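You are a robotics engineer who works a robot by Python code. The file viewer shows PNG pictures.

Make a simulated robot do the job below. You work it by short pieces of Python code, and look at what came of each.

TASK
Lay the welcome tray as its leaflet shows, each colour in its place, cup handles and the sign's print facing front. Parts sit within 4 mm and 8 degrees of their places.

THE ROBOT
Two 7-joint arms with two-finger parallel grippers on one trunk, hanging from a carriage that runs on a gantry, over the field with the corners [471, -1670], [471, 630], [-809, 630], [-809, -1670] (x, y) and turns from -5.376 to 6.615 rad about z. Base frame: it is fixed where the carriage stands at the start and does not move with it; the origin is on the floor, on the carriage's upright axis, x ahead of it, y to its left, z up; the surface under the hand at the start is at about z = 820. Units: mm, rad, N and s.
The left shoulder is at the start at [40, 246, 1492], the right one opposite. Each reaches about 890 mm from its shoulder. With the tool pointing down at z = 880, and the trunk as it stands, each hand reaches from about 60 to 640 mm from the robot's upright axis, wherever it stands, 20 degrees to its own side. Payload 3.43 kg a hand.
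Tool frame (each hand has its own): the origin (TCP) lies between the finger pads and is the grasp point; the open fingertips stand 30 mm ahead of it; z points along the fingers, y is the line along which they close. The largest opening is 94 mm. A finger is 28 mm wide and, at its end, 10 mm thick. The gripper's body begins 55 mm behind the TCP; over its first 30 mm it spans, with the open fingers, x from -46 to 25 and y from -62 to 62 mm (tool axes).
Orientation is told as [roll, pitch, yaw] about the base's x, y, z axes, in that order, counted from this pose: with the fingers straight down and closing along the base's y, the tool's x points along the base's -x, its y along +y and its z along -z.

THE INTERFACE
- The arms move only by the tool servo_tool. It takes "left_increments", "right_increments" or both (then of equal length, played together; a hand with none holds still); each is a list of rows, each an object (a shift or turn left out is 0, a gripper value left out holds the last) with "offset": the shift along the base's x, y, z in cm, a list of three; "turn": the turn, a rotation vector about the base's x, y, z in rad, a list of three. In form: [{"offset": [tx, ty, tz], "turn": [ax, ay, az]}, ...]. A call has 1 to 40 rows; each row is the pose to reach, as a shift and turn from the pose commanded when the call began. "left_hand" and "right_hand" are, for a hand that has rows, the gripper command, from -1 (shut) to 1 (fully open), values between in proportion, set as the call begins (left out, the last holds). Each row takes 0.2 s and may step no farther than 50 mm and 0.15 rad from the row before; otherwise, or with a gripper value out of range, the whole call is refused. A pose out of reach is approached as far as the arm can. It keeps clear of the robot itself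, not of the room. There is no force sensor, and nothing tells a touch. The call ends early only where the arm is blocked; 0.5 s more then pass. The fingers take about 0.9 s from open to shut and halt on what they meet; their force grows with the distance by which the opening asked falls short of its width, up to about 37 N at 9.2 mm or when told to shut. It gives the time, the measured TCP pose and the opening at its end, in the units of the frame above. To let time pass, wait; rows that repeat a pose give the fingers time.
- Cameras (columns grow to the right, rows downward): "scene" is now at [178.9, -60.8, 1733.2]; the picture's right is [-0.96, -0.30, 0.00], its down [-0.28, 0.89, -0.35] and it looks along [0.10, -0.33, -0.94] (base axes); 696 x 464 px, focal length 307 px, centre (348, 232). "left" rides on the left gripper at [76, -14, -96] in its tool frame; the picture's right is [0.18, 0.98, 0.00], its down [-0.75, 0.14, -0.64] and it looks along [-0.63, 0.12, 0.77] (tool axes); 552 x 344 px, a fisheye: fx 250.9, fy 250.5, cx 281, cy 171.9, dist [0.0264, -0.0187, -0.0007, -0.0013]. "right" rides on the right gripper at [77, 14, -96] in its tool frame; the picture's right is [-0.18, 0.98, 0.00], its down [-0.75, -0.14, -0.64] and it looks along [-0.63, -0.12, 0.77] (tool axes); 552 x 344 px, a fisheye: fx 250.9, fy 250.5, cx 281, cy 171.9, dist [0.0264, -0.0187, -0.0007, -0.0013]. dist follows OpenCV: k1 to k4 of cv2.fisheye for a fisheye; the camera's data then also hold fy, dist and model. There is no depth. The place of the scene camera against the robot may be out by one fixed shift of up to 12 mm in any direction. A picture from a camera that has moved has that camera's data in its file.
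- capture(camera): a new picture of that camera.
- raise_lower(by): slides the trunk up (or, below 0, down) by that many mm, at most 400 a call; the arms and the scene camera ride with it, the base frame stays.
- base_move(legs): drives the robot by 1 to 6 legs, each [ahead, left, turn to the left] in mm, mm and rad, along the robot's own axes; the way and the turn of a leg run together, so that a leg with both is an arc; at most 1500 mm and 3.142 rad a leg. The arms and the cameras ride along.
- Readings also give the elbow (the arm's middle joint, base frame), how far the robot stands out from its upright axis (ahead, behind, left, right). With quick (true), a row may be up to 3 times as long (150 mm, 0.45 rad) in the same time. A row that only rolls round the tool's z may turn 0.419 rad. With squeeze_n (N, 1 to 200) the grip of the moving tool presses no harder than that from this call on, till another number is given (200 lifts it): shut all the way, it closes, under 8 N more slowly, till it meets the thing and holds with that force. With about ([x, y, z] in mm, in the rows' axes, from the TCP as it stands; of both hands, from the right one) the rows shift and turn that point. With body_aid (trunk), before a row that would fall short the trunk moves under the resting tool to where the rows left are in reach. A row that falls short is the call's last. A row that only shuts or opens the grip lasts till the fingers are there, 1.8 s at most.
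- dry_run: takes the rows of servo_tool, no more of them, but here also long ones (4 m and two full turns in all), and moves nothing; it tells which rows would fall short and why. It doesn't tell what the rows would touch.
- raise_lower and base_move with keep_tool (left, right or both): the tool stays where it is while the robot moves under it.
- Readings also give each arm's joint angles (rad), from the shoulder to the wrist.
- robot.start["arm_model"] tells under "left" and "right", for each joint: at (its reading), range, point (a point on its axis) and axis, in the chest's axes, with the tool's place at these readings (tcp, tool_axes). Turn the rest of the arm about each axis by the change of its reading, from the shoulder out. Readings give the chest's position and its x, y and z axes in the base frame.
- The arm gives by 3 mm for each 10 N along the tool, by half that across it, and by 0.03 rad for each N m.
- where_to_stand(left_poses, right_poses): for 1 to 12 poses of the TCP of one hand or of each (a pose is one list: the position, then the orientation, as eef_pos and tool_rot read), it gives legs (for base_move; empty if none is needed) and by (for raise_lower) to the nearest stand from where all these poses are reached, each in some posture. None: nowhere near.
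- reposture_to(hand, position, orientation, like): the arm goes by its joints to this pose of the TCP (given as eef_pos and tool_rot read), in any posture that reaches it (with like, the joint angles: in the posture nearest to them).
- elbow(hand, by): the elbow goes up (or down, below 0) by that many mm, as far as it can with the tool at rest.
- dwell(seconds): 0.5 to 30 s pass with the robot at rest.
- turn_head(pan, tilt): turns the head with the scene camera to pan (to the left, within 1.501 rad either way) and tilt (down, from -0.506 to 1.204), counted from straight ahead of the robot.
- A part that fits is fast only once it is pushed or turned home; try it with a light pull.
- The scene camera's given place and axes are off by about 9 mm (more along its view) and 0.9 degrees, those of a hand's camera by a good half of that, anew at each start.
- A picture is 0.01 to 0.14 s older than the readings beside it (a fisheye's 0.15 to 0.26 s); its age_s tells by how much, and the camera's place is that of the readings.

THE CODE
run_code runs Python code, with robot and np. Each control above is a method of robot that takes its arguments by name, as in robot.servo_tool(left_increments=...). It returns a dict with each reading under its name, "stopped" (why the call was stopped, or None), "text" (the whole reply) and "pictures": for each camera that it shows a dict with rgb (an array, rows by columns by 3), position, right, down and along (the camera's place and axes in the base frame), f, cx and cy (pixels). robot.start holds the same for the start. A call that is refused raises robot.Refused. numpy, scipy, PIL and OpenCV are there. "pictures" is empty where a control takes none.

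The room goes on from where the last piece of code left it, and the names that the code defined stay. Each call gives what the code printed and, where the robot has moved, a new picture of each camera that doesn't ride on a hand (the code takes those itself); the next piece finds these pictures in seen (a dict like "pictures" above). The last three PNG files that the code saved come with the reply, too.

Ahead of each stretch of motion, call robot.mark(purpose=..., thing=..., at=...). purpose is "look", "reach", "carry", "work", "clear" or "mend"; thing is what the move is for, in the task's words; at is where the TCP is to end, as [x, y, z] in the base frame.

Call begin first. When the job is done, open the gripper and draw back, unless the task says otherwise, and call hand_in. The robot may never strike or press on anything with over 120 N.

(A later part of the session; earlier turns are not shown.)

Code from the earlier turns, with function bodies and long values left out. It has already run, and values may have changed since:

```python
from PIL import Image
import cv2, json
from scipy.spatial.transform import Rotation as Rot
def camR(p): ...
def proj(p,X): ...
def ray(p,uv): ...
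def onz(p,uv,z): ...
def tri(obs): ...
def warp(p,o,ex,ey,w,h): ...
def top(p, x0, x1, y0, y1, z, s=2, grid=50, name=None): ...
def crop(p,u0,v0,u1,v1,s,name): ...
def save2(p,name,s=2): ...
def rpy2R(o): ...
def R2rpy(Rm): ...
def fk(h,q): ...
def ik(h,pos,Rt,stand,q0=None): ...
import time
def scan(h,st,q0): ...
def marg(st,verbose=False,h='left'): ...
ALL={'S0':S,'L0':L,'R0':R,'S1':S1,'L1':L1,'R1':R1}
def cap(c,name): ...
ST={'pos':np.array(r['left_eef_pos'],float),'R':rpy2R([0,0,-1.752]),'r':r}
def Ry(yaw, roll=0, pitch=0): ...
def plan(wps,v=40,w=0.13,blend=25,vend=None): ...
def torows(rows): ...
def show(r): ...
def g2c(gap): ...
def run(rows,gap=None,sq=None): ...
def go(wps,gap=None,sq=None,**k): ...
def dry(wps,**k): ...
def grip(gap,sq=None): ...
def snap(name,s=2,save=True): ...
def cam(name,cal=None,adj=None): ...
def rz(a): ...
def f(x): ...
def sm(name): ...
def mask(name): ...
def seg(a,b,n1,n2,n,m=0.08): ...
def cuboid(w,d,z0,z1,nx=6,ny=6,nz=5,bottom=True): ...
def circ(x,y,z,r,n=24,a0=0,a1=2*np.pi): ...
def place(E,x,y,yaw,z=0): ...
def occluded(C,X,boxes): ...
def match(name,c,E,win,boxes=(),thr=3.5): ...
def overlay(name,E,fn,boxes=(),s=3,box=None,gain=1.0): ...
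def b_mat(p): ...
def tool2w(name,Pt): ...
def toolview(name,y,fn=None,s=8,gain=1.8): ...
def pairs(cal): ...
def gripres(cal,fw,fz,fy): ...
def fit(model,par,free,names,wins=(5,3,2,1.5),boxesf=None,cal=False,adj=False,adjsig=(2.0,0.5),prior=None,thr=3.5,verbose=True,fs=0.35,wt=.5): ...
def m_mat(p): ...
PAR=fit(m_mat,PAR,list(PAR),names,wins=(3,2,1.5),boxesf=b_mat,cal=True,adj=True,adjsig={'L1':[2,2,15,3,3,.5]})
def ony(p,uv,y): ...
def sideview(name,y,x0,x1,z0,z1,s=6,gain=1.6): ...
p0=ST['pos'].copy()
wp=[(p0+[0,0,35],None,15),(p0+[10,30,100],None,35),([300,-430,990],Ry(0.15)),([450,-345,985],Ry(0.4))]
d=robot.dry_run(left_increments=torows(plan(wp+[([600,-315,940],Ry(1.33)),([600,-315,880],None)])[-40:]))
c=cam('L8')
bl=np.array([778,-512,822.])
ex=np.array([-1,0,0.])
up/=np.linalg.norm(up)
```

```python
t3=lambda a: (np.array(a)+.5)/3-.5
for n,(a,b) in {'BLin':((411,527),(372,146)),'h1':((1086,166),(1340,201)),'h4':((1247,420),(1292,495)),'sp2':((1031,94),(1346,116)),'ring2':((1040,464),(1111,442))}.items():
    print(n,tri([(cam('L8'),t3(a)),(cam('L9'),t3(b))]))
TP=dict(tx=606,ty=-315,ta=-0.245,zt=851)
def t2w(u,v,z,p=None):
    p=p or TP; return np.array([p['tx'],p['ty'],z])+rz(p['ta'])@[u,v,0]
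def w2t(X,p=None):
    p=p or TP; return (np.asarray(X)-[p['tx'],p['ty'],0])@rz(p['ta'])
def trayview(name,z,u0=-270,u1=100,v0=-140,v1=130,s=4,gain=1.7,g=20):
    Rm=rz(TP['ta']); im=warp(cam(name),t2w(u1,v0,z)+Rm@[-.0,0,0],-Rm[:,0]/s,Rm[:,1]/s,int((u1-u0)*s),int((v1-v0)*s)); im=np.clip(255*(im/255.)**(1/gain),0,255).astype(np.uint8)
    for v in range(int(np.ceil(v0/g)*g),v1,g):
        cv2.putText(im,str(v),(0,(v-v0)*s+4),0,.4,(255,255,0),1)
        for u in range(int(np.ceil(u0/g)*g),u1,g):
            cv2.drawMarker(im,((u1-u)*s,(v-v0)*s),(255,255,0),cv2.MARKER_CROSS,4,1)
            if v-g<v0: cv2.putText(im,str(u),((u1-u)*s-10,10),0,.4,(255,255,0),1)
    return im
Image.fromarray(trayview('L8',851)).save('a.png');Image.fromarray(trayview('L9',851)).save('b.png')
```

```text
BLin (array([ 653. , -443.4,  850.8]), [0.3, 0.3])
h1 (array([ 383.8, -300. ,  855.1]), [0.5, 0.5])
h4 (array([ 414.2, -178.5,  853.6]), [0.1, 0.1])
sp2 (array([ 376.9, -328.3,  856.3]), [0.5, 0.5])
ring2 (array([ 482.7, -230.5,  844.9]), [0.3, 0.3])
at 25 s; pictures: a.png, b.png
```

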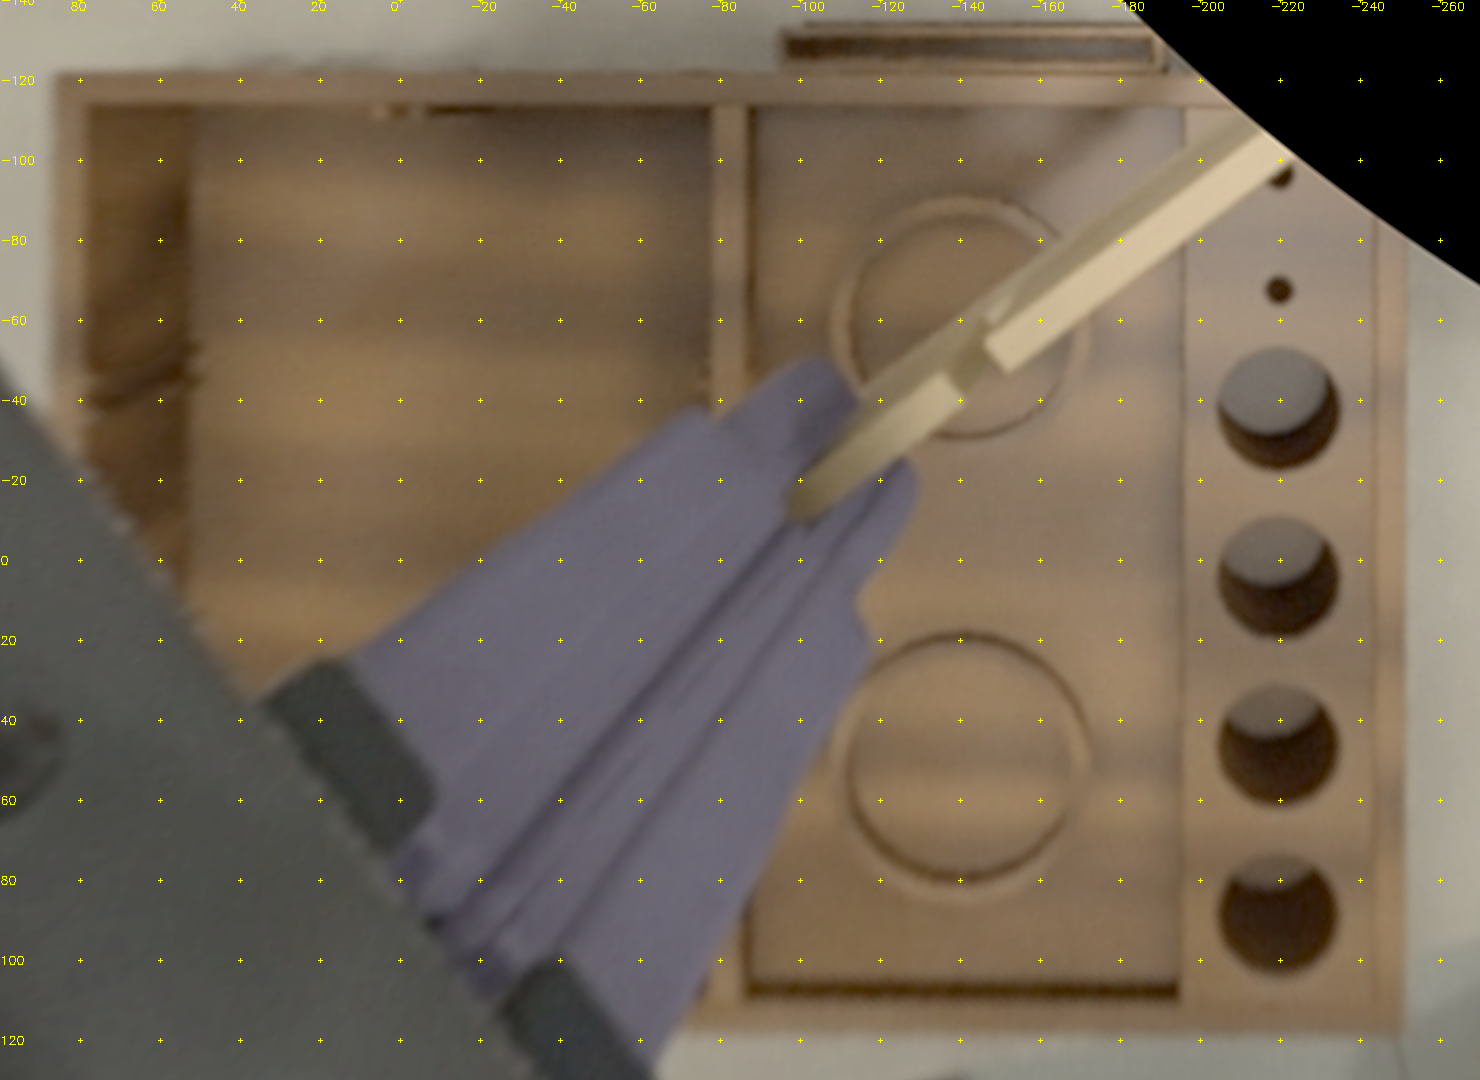

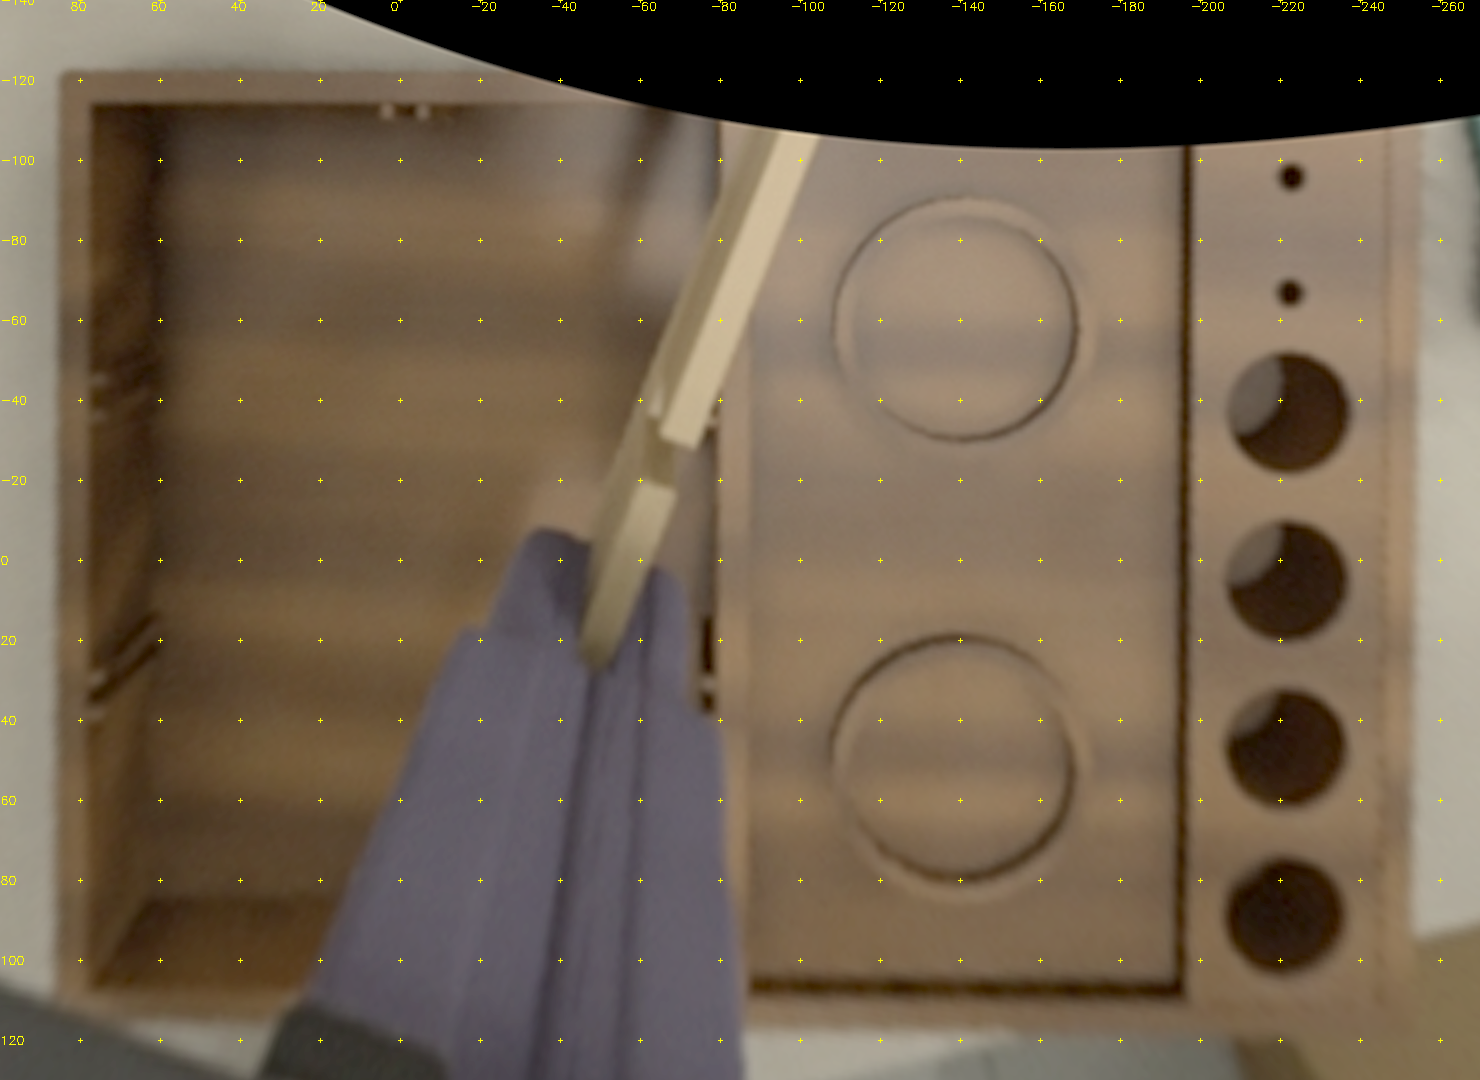

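```python
TP.update(tx=604.3,ty=-317.5,zt=854,cw=77.8,cd=110.5,wt=8,ur=-250,uh=-218.5,vh=-35,dv=41.5,rh=15,vs1=-93,vs2=-64,rs=3.3,zh=854,uring=-139,vring=55.5,ri=30.5,zr=847,zf=828,ub=-194)
UP=[0,0,1]
def m_tray(p):
    cw,cd,wt,zt=p['cw'],p['cd'],p['wt'],p['zt']; E=[]
    for sg in(-1,1):
        E.append(seg([cw+wt,sg*(cd+wt),zt],[-80,sg*(cd+wt),zt],UP,UP,16,.04))
        E.append(seg([cw,sg*cd,zt],[14,sg*cd,zt],UP,UP,8)); E.append(seg([-cw,sg*cd,zt],[-14,sg*cd,zt],UP,UP,8))
        E.append(seg([-cw-wt,sg*cd,zt],[p['ub'],sg*cd,zt],UP,UP,10))
        for a,b in [(-cd,-50),(-25,25),(50,cd)]: E.append(seg([sg*cw,a,zt],[sg*cw,b,zt],UP,UP,8))
        E.append(seg([sg*cw,-cd,p['zf']],[sg*cw,cd,p['zf']],[-sg,0,0],[-sg,0,0],12))
        E.append(circ(p['uring'],sg*p['vring'],p['zr'],p['ri'],20))
    E.append(seg([-80,cd+wt,zt],[p['ur'],cd+wt,zt],UP,UP,16,.04))
    E.append(seg([cw+wt,-cd-wt,zt],[cw+wt,cd+wt,zt],UP,UP,24,.03)); E.append(seg([p['ur'],-cd-wt,zt],[p['ur'],cd+wt,zt],UP,UP,20,.03))
    E.append(seg([p['ub'],-cd,p['zh']],[p['ub'],cd,p['zh']],UP,UP,12))
    for k in range(4): E.append(circ(p['uh'],p['vh']+k*p['dv'],p['zh'],p['rh'],18))
    for k in('vs1','vs2'): E.append(circ(p['uh'],p[k],p['zh'],p['rs'],10))
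    return place(np.vstack(E),p['tx'],p['ty'],p['ta'])
def addmask(name,poly3):
    m=mask(name); cv2.fillPoly(m,[(np.array(poly3)/3).round().astype(np.int32)],0)
HELD=[(895,0),(985,0),(905,340),(940,370),(970,450),(1025,690),(700,660),(745,420),(775,345),(825,340)]
for n in['L8','L9']: addmask(n,HELD)
TK=list(TP)
TP=fit(m_tray,TP,TK,['L8','L9'],wins=(3,2,1.5),adj=True)
overlay('L8',m_tray(TP),'a.png',s=4,box=(110,0,470,240),gain=1.6);overlay('L9',m_tray(TP),'b.png',s=4,box=(110,0,490,240),gain=1.6)
```

```text
L8 219 / 225 med px 0.14 [-0.6 -0.5 -0.6  0.1  0.4  0.1]
L9 258 / 270 med px 0.17 [ 1.2 -1.3  1.5 -0.1 -0.4 -0.1]
{'tx': 603.2, 'ty': -318.6, 'ta': -0.249, 'zt': 854.7, 'cw': 77.6, 'cd': 110.3, 'wt': 8.0, 'ur': -248.7, 'uh': -217.3, 'vh': -35.4, 'dv': 41.4, 'rh': 15.0, 'vs1': -93.1, 'vs2': -64.7, 'rs': 3.2, 'zh': 854.5, 'uring': -138.0, 'vring': 55.8, 'ri': 30.5, 'zr': 849.9, 'zf': 829.2, 'ub': -193.9}
at 25 s; pictures: a.png, b.png
```

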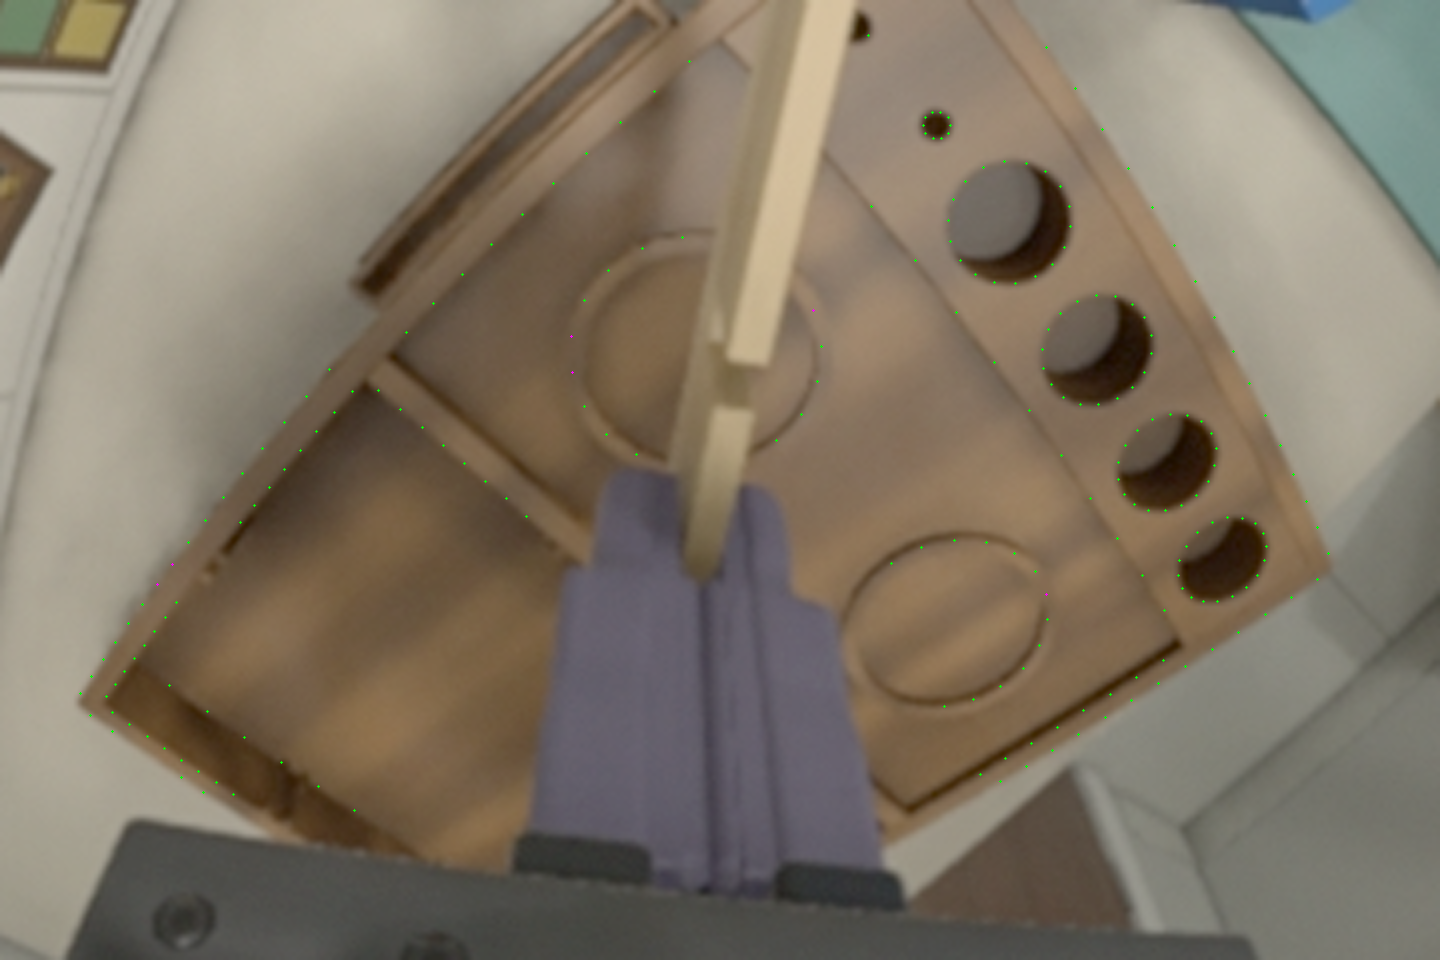

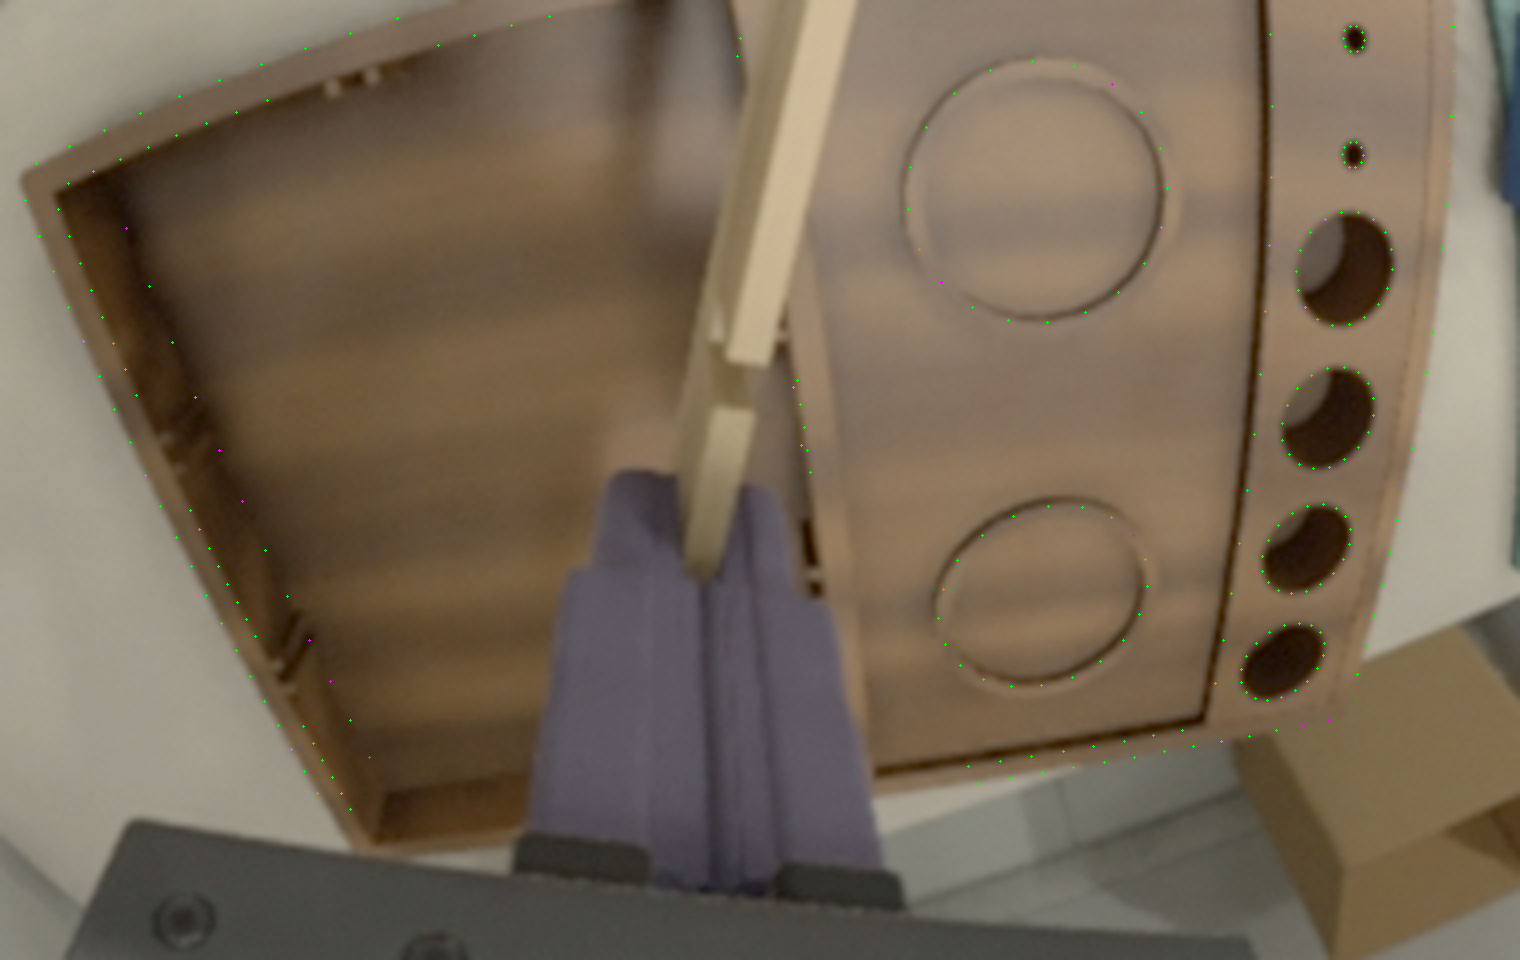

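```python
go([([598,-321,945],Ry(1.28)),([603.2,-318.2,921],Ry(np.pi/2+TP['ta']),15)]); L10=snap('L10',save=False); addmask('L10',HELD)
SG=(2.5,.7)
def m_all(p): return np.vstack([m_mat(p),m_tray(p)])
def b_all(p): return b_mat(p)
# the long divider is only on the mat up to L7: mask handled by separate models
TP=fit(m_tray,TP,TK,['L8','L9','L10'],wins=(3,2,1.5),adj=True,adjsig=SG)
overlay('L10',m_tray(TP),'a.png',s=3,gain=1.6)
```

```text
t 27.0 pos [604.2, -318.5, 921.3] rot [-0.001, 0.003, 1.327] gap 3.8 | err [ 1.  -0.3  0.3] [-3. -0.  5.] | q [1.54, 1.76, -2.26, 1.58, -0.85, 0.0, -1.81] cz 1392.8 
L8 219 / 225 med px 0.17 [-1.6  0.4  0.5 -0.2  0.7  0. ]
L9 256 / 270 med px 0.13 [ 1.5 -2.6  2.3  0.4 -0.4 -0.5]
L10 234 / 249 med px 0.15 [ 1.9 -1.7 -1.5 -0.2 -0.3  0.5]
{'tx': 605.1, 'ty': -317.6, 'ta': -0.248, 'zt': 851.8, 'cw': 78.4, 'cd': 111.5, 'wt': 8.1, 'ur': -251.7, 'uh': -219.8, 'vh': -35.7, 'dv': 41.8, 'rh': 15.1, 'vs1': -94.2, 'vs2': -65.4, 'rs': 3.2, 'zh': 851.9, 'uring': -140.0, 'vring': 56.3, 'ri': 30.7, 'zr': 847.4, 'zf': 826.1, 'ub': -195.9}
at 27 s; pictures: scene, a.png
```

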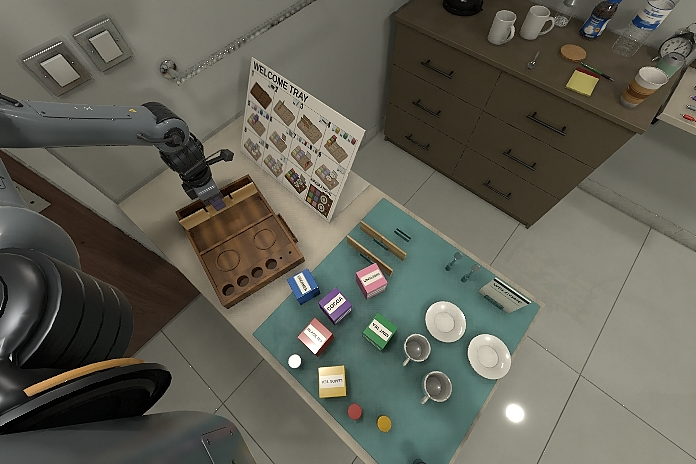

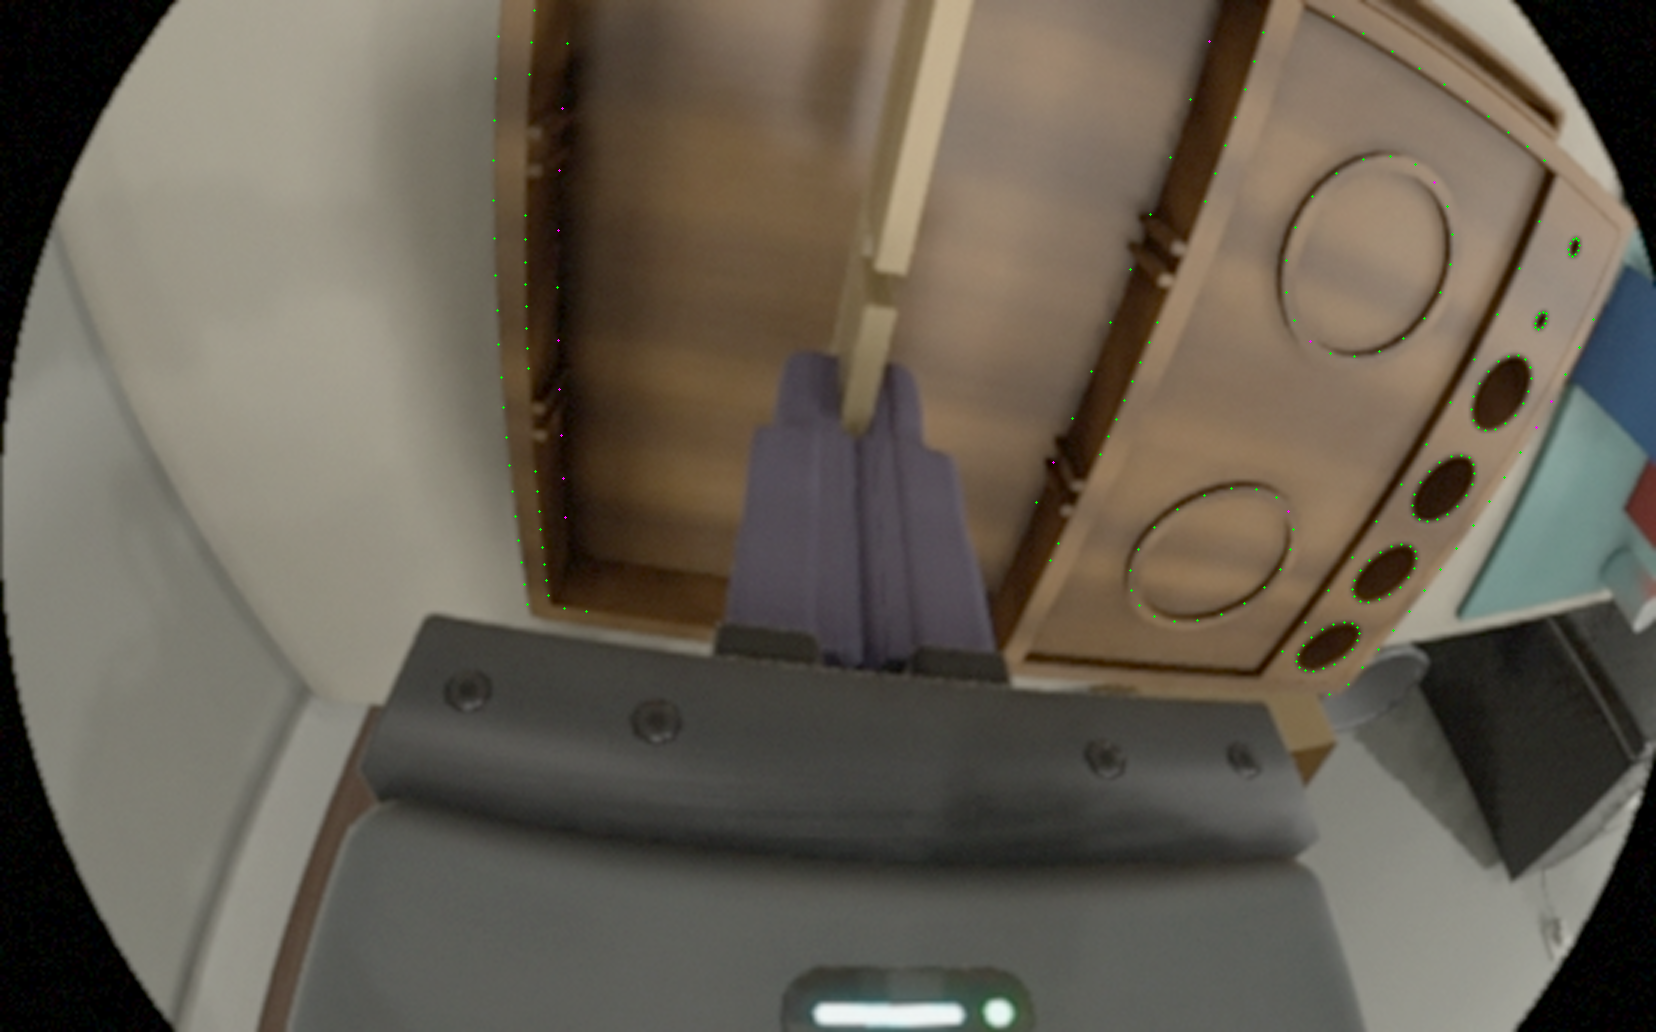

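```python
addmask('L7',HELD); ALL['L6']['gap']=14
A=dict(PAR); A.update(TP); t=time.time()
names=['L2','L3','L4','L5','L6','L7','L8','L9','L10']
A=fit(m_all,A,list(A),names,wins=(2,1.5),boxesf=b_all,cal=True,adj=True,adjsig=(2.5,.7),wt=.4)
print(time.time()-t)
PAR={k:A[k] for k in PAR}; TP={k:A[k] for k in TP}
```

```text
L2 375 / 410 med px 0.32 [-1.1  0.8  3.   0.2 -0.3 -0.1]
L3 612 / 659 med px 0.29 [ 4.8  2.8 -0.9  0.   1.  -0.1]
L4 358 / 390 med px 0.30 [ 3.3  2.7 -3.8 -0.5  0.4 -0.1]
L5 305 / 332 med px 0.24 [ 0.3 -3.3  0.2  0.9 -1.2  0.3]
L6 248 / 264 med px 0.21 [-1.6 -1.5 -0.2  0.6 -0.6  0.2]
L7 243 / 263 med px 0.22 [-0.4 -0.9  1.  -0.8  0.2 -0.6]
L8 219 / 225 med px 0.19 [-0.2  2.3  0.5 -0.8  0.5  0. ]
L9 263 / 280 med px 0.13 [ 0.7 -0.9  2.1  0.3 -0.2 -0.3]
L10 240 / 257 med px 0.10 [ 0.4 -0.6 -1.6  0.  -0.   0.6]
{'L': array([-3.5, -6.4, -8.4, -0.4, -1. , -4.3])}
{'z0': 824.8, 'bw': 59.2, 'bd': 58.5, 'bh': 890.0, 'T': 5.1, 'dH': 870.6, 'LL': 220.9, 'LS': 155.6, 'long_x': 167.4, 'long_y': -610.1, 'long_a': 0.0, 's1_x': 196.5, 's1_y': -550.2, 's1_a': 0.003, 's2_x': 196.4, 's2_y': -490.6, 's2_a': 0.001, 'pink_x': 145.1, 'pink_y': -434.3, 'pink_a': -0.388, 'green_x': 50.1, 'green_y': -349.1, 'green_a': 0.04, 'purple_x': 170.3, 'purple_y': -325.7, 'purple_a': -0.133, 'blue_x': 266.5, 'blue_y': -310.8, 'blue_a': -0.345, 'red_x': 157.0, 'red_y': -241.2, 'red_a': -0.003, 'yellow_x': 63.6, 'yellow_y': -195.6, 'yellow_a': 0.786, 'dz0': 825.3, 'fw': 13.4, 'fz': 30.1, 'fy': 47.4, 'tx': 605.2, 'ty': -317.6, 'ta': -0.249, 'zt': 851.5, 'cw': 79.0, 'cd': 112.2, 'wt': 8.2, 'ur': -253.3, 'uh': -221.1, 'vh': -35.9, 'dv': 42.0, 'rh': 15.0, 'vs1': -94.7, 'vs2': -65.8, 'rs': 3.3, 'zh': 851.8, 'uring': -139.5, 'vring': 55.9, 'ri': 30.8, 'zr': 848.9, 'zf': 825.8, 'ub': -197.0}
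48.39039349555969
at 27 s; pictures: none, as the robot has not moved
```

```python
def toolpose(name):
    c=cam(name); ct=cam('LT',None,np.zeros(6)); Rt=camR(c).T@camR(ct); return c['position']-Rt@ct['position'],Rt
for n in['L7','L10']:
    p_,R_=toolpose(n); print(n,p_,R2rpy(R_)*1000,ALL[n]['tcp'])
p7,R7=toolpose('L7'); print('divider top centre in tool',(np.array([PAR['long_x'],PAR['long_y'],PAR['dH']])-p7)@R7)
def asTool(name):
    q=dict(ALL['LT']); q['rgb']=ALL[name]['rgb']; q.pop('sm',None); q['mask']=np.ones((344,552),np.uint8); q['mask'][:3]=0; ALL[name+'t']=q; return name+'t'
def xform(E,Rm,t):
    E=E.reshape(-1,4,3)@Rm.T; E[:,0]+=t; return E.reshape(-1,12)
DN=[0,0,-1]
def m_hl(p):
    T=p['T']/2; a=p['nx']-p['nw']/2; b=p['nx']+p['nw']/2; E=[]
    for sg in(-1,1):
        E.append(seg([b,sg*T,0],[76,sg*T,0],DN,DN,14)); E.append(seg([20,sg*T,0],[a,sg*T,0],DN,DN,6,.15))
    E.append(seg([20,-T,45],[76,-T,45],DN,DN,14))
    for x in(a,b): E.append(seg([x,-T,0],[x,T,0],DN,DN,4,.3))
    return xform(np.vstack(E),Rot.from_euler('xyz',[p['ra'],p['pa'],p['ya']]).as_matrix(),[p['x'],p['y'],p['z']])
H=dict(T=5,nx=38,nw=6,ra=0,pa=0,ya=0,x=-0.5,y=0,z=10)
for n in['L7','L9','L10']:
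    nt=asTool(n); H1=fit(m_hl,H,['x','y','ya','ra','nw','T'],[nt],wins=(4,2,1.5))
overlay(nt,m_hl(H1),'a.png',s=7,box=(230,0,350,160),gain=1.5)
```

```text
L7 [ 166.2 -610.6  880. ] [ 0.2 -0.1  0.5] [ 166.5 -610.2  881.2]
L10 [ 604.6 -318.3  920.5] [   0.1    0.8 1322.8] [ 604.2 -318.5  921.3]
divider top centre in tool [-1.2  0.5  9.4]
L7t 61 / 62 med px 0.08 
{'x': -1.1, 'y': -0.1, 'ya': 0.002, 'ra': -0.001, 'nw': 5.5, 'T': 4.8}
L9t 59 / 62 med px 0.09 
{'x': -1.4, 'y': 0.0, 'ya': 0.001, 'ra': 0.009, 'nw': 5.9, 'T': 4.8}
L10t 62 / 62 med px 0.12 
{'x': -1.4, 'y': 0.0, 'ya': 0.002, 'ra': -0.0, 'nw': 5.9, 'T': 4.8}
at 27 s; pictures: a.png
```

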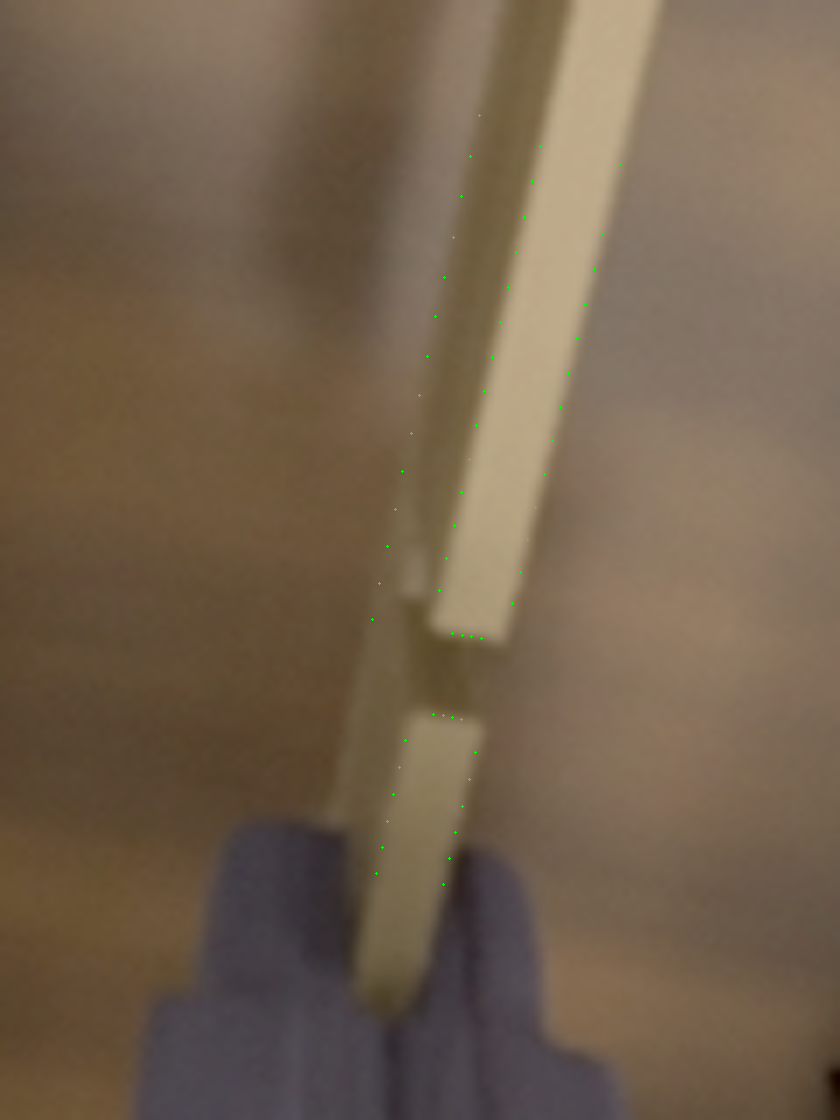

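```python
a=trayview('L9',TP['zt'],-30,30,-130,-95,s=14,g=5); b=trayview('L8',TP['zt'],-30,30,-130,-95,s=14,g=5)
c=trayview('L10',TP['zt'],65,95,-55,55,s=8,g=5); d=trayview('L10',TP['zt'],-95,-65,-55,55,s=8,g=5)
e=trayview('L9',TP['zt'],65,95,-55,55,s=8,g=5)
Image.fromarray(np.vstack([a,b])).save('a.png'); Image.fromarray(np.hstack([e,c,d])).save('b.png')
```

```text
at 27 s; pictures: a.png, b.png
```

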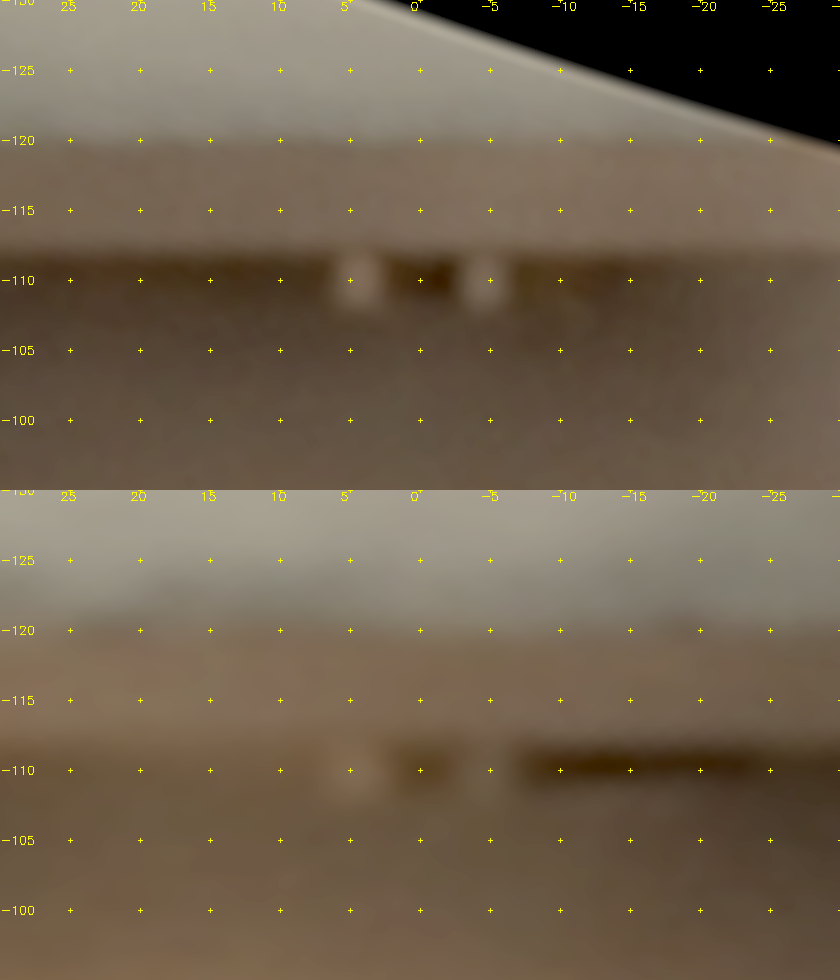

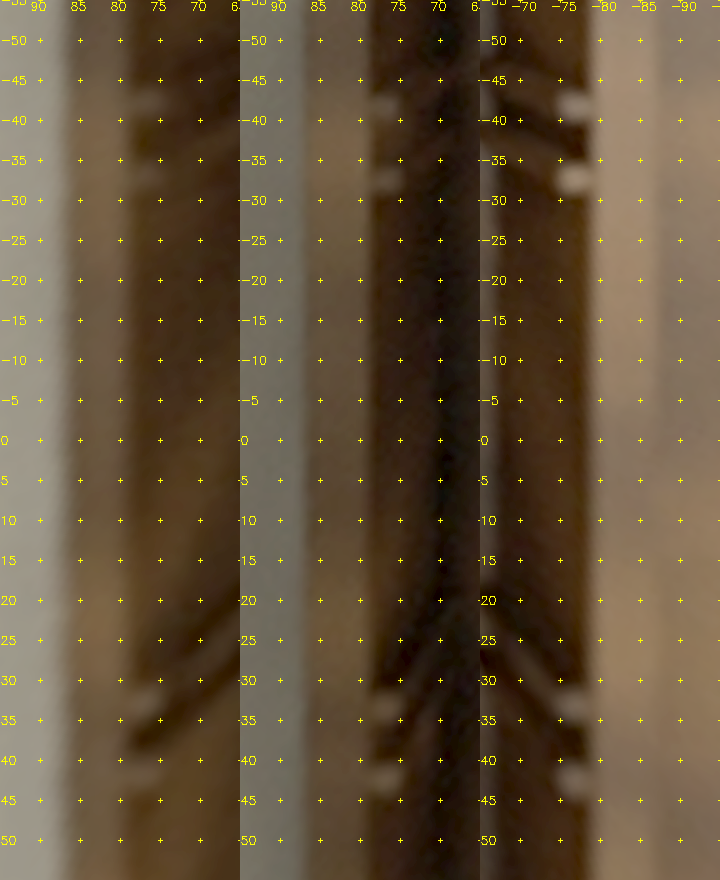

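```python
def locate(name,model=None,par=None,wins=(3,2,1.5),sig=(4,1.5),boxesf=None):
    fit(model or m_tray,par or TP,[],[name],wins=wins,adj=True,adjsig=sig,verbose=False,boxesf=boxesf)
    c=cam(name); E=(model or m_tray)(par or TP); i,q,nn,vi=match(name,c,E,1.5,boxesf(par or TP) if boxesf else ())
    p_,R_=toolpose(name); o=R2rpy(R_)
    print(name,'n',len(i),'/',len(vi),'med %.2f'%np.median(np.abs(((proj(c,E[i,:3])-q)*nn).sum(1))),'tool',p_,'rp',o[:2]*1000,'yaw %.4f'%o[2],'| -cmd',p_-ST['pos'],Rot.from_matrix(R_@ST['R'].T).as_rotvec()*1000)
    return p_,R_
def line(dp,n,dR=None):
    p0=ST['pos'].copy(); R_=ST['R'].copy(); dp=np.array(dp,float); dR=np.zeros(3) if dR is None else np.array(dR,float)
    return [(p0+dp*k/n,Rot.from_rotvec(dR*k/n).as_matrix()@R_) for k in range(1,n+1)]
run(line([0.3,-0.05,-11.5],3,[0,0,0.001])); L11=snap('L11',save=False); addmask('L11',HELD)
p_,R_=locate('L11')
for e in(-110,0,110): print(w2t(p_+R_@[-1+e,0.002*e,54.6]))
```

```text
t 27.9 pos [602.9, -319.0, 909.4] rot [-0.001, 0.003, 1.325] gap 3.8 | err [-0.6 -0.8 -0.1] [-3. -0.  2.] | q [1.39, 1.71, -2.19, 1.57, -0.78, 0.03, -1.78] cz 1392.5 
L11 n 223 / 235 med 0.12 tool [ 605.  -319.7  910.2] rp [ 0.4 -0.9] yaw 1.3295 | -cmd [ 1.5 -1.4  0.7] [0.9 0.2 6.9]
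[ -0.4 109.  855.7]
[  0.2  -1.  855.6]
[   0.8 -111.   855.5]
at 28 s; pictures: scene
```

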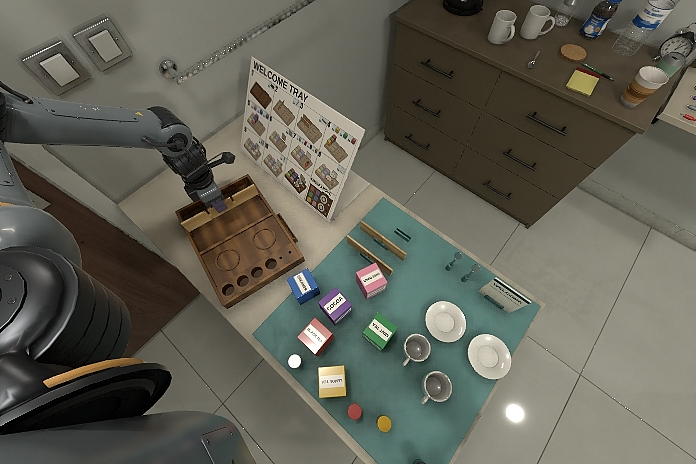

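```python
def tv(u,v,z=0): return rz(TP['ta'])@[u,v,z]
run(line(tv(-0.3,1.1,-2.5),2,[0,0,-0.005])); L12=snap('L12',save=False); addmask('L12',HELD)
p_,R_=locate('L12')
for e in(-110,0,110): print(w2t(p_+R_@[-1+e,0.002*e,54.6]))
```

```text
t 28.4 pos [604.0, -318.9, 908.6] rot [0.0, 0.003, 1.318] gap 3.8 | err [ 0.5 -1.8  1.6] [-3.  1.  0.] | q [1.39, 1.71, -2.19, 1.57, -0.76, 0.03, -1.78] cz 1392.5 
L12 n 219 / 231 med 0.14 tool [ 605.1 -319.7  908.7] rp [ 0.1 -0.1] yaw 1.3288 | -cmd [ 1.6 -2.6  1.7] [ 0.1  0.1 11.2]
[ -0.2 108.9 854.1]
[  0.4  -1.1 854.1]
[   0.9 -111.1  854. ]
at 28 s; pictures: scene
```

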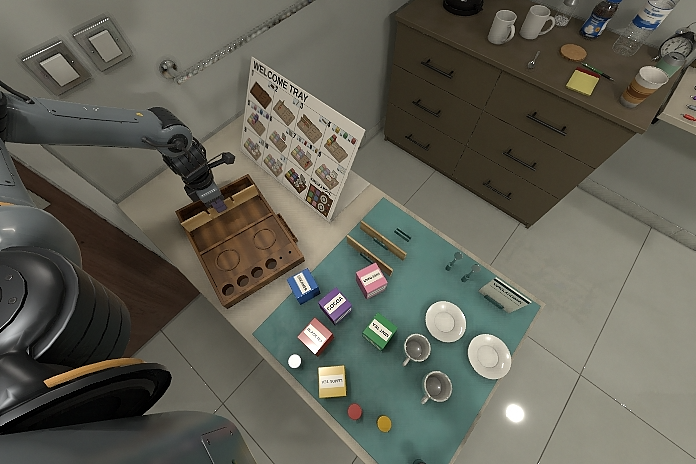

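```python
r=robot.dwell(seconds=0.5); ST['r']=r; show(r)
L13=snap('L13',save=False); addmask('L13',HELD); print(L13['age_s'])
p_,R_=locate('L13')
for e in(-110,0,110): print(w2t(p_+R_@[-1+e,0.002*e,54.6]))
```

```text
t 28.9 pos [604.0, -318.9, 908.6] rot [-0.002, 0.003, 1.318] gap 3.8 | err [ 0.5 -1.8  1.6] [-3. -1.  0.] | q [1.39, 1.71, -2.19, 1.57, -0.76, 0.03, -1.78] cz 1392.5 
0.21
L13 n 212 / 227 med 0.11 tool [ 605.6 -319.2  907. ] rp [0.2 2.4] yaw 1.3216 | -cmd [ 2.2 -2.1  0. ] [-2.3  0.8  3.9]
[  1.  109.4 852.2]
[  0.8  -0.6 852.4]
[   0.6 -110.6  852.7]
at 29 s; pictures: scene
```

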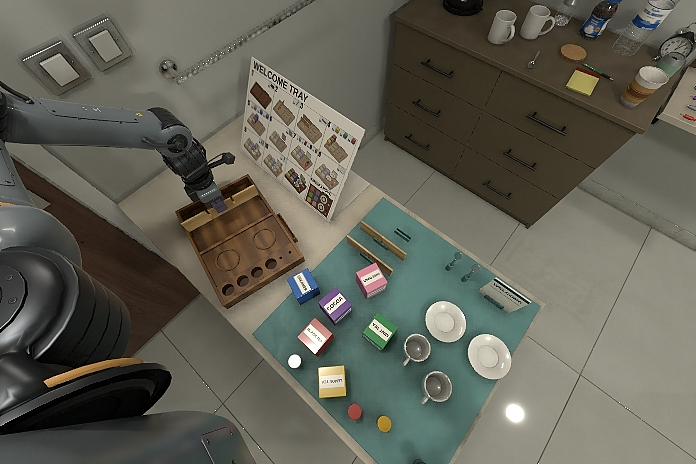

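```python
def hold(rows,n=2): return rows+[rows[-1]]*n
def seq(steps):
    p=ST['pos'].copy(); R_=ST['R'].copy(); rows=[]
    for st in steps:
        dp=np.array(st[0],float); n=st[1]; dR=np.array(st[2],float) if len(st)>2 else np.zeros(3)
        rows+=[(p+dp*k/n,Rot.from_rotvec(dR*k/n).as_matrix()@R_) for k in range(1,n+1)]; p,R_=rows[-1]
    return rows
run(hold(seq([(tv(-0.9,0.7,0),1),([0,0,-1],1),([0,0,-5],3)]))); L14=snap('L14',save=False); addmask('L14',HELD)
p_,R_=locate('L14')
for e in(-110,0,110): print(w2t(p_+R_@[-1+e,0.002*e,54.6]))
nt=asTool('L14'); H1=fit(m_hl,H,['x','y','ya','ra','nw','T'],[nt],wins=(4,2,1.5))
```

```text
t 30.3 pos [604.2, -318.0, 900.3] rot [-0.002, 0.001, 1.316] gap 3.8 | err [ 1.4 -1.8 -0.7] [-1. -2. -2.] | q [1.38, 1.7, -2.21, 1.56, -0.74, 0.04, -1.78] cz 1392.5 
L14 n 212 / 224 med 0.13 tool [ 604.8 -317.7  900.7] rp [ 0.1 -0.3] yaw 1.3205 | -cmd [ 2.  -1.5 -0.3] [0.3 0.  2.8]
[ -0.  110.8 846.1]
[ -0.4   0.8 846.1]
[  -0.8 -109.2  846.1]
L14t 58 / 62 med px 0.09 
{'x': -1.4, 'y': 0.1, 'ya': 0.001, 'ra': 0.008, 'nw': 5.9, 'T': 4.9}
at 30 s; pictures: scene
```

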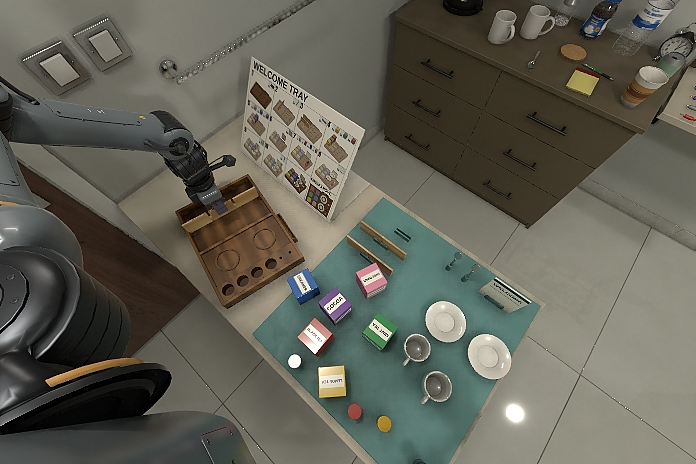

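```python
robot.mark(purpose="work",thing="long divider",at=[603,-317,879])
run(hold(seq([(tv(0.3,-0.5,-16),3),([0,0,-6.5],2)]))); L15=snap('L15',save=False); addmask('L15',HELD)
p_,R_=locate('L15')
for e in(-110,0,110): print(w2t(p_+R_@[-1+e,0.002*e,54.6]))
nt=asTool('L15'); H1=fit(m_hl,H,['x','y','ya','ra','nw','T'],[nt],wins=(4,2,1.5))
overlay('L15',m_tray(TP),'a.png',s=3,gain=1.6)
```

```text
t 31.8 pos [603.9, -318.2, 882.0] rot [-0.001, -0.001, 1.317] gap 3.8 | err [ 1.  -1.4  3.5] [ 1. -1. -1.] | q [1.34, 1.63, -2.26, 1.52, -0.65, 0.06, -1.74] cz 1392.6 
L15 n 195 / 208 med 0.14 tool [ 605.1 -318.7  881.7] rp [ 1.2 -2.2] yaw 1.3216 | -cmd [ 2.2 -1.9  3.2] [2.5 0.6 4. ]
[  0.4 110.  827.3]
[  0.1   0.  827.1]
[  -0.1 -110.   826.8]
L15t 60 / 62 med px 0.08 
{'x': -1.4, 'y': 0.1, 'ya': -0.001, 'ra': 0.002, 'nw': 5.9, 'T': 4.9}
at 32 s; pictures: scene, a.png
```

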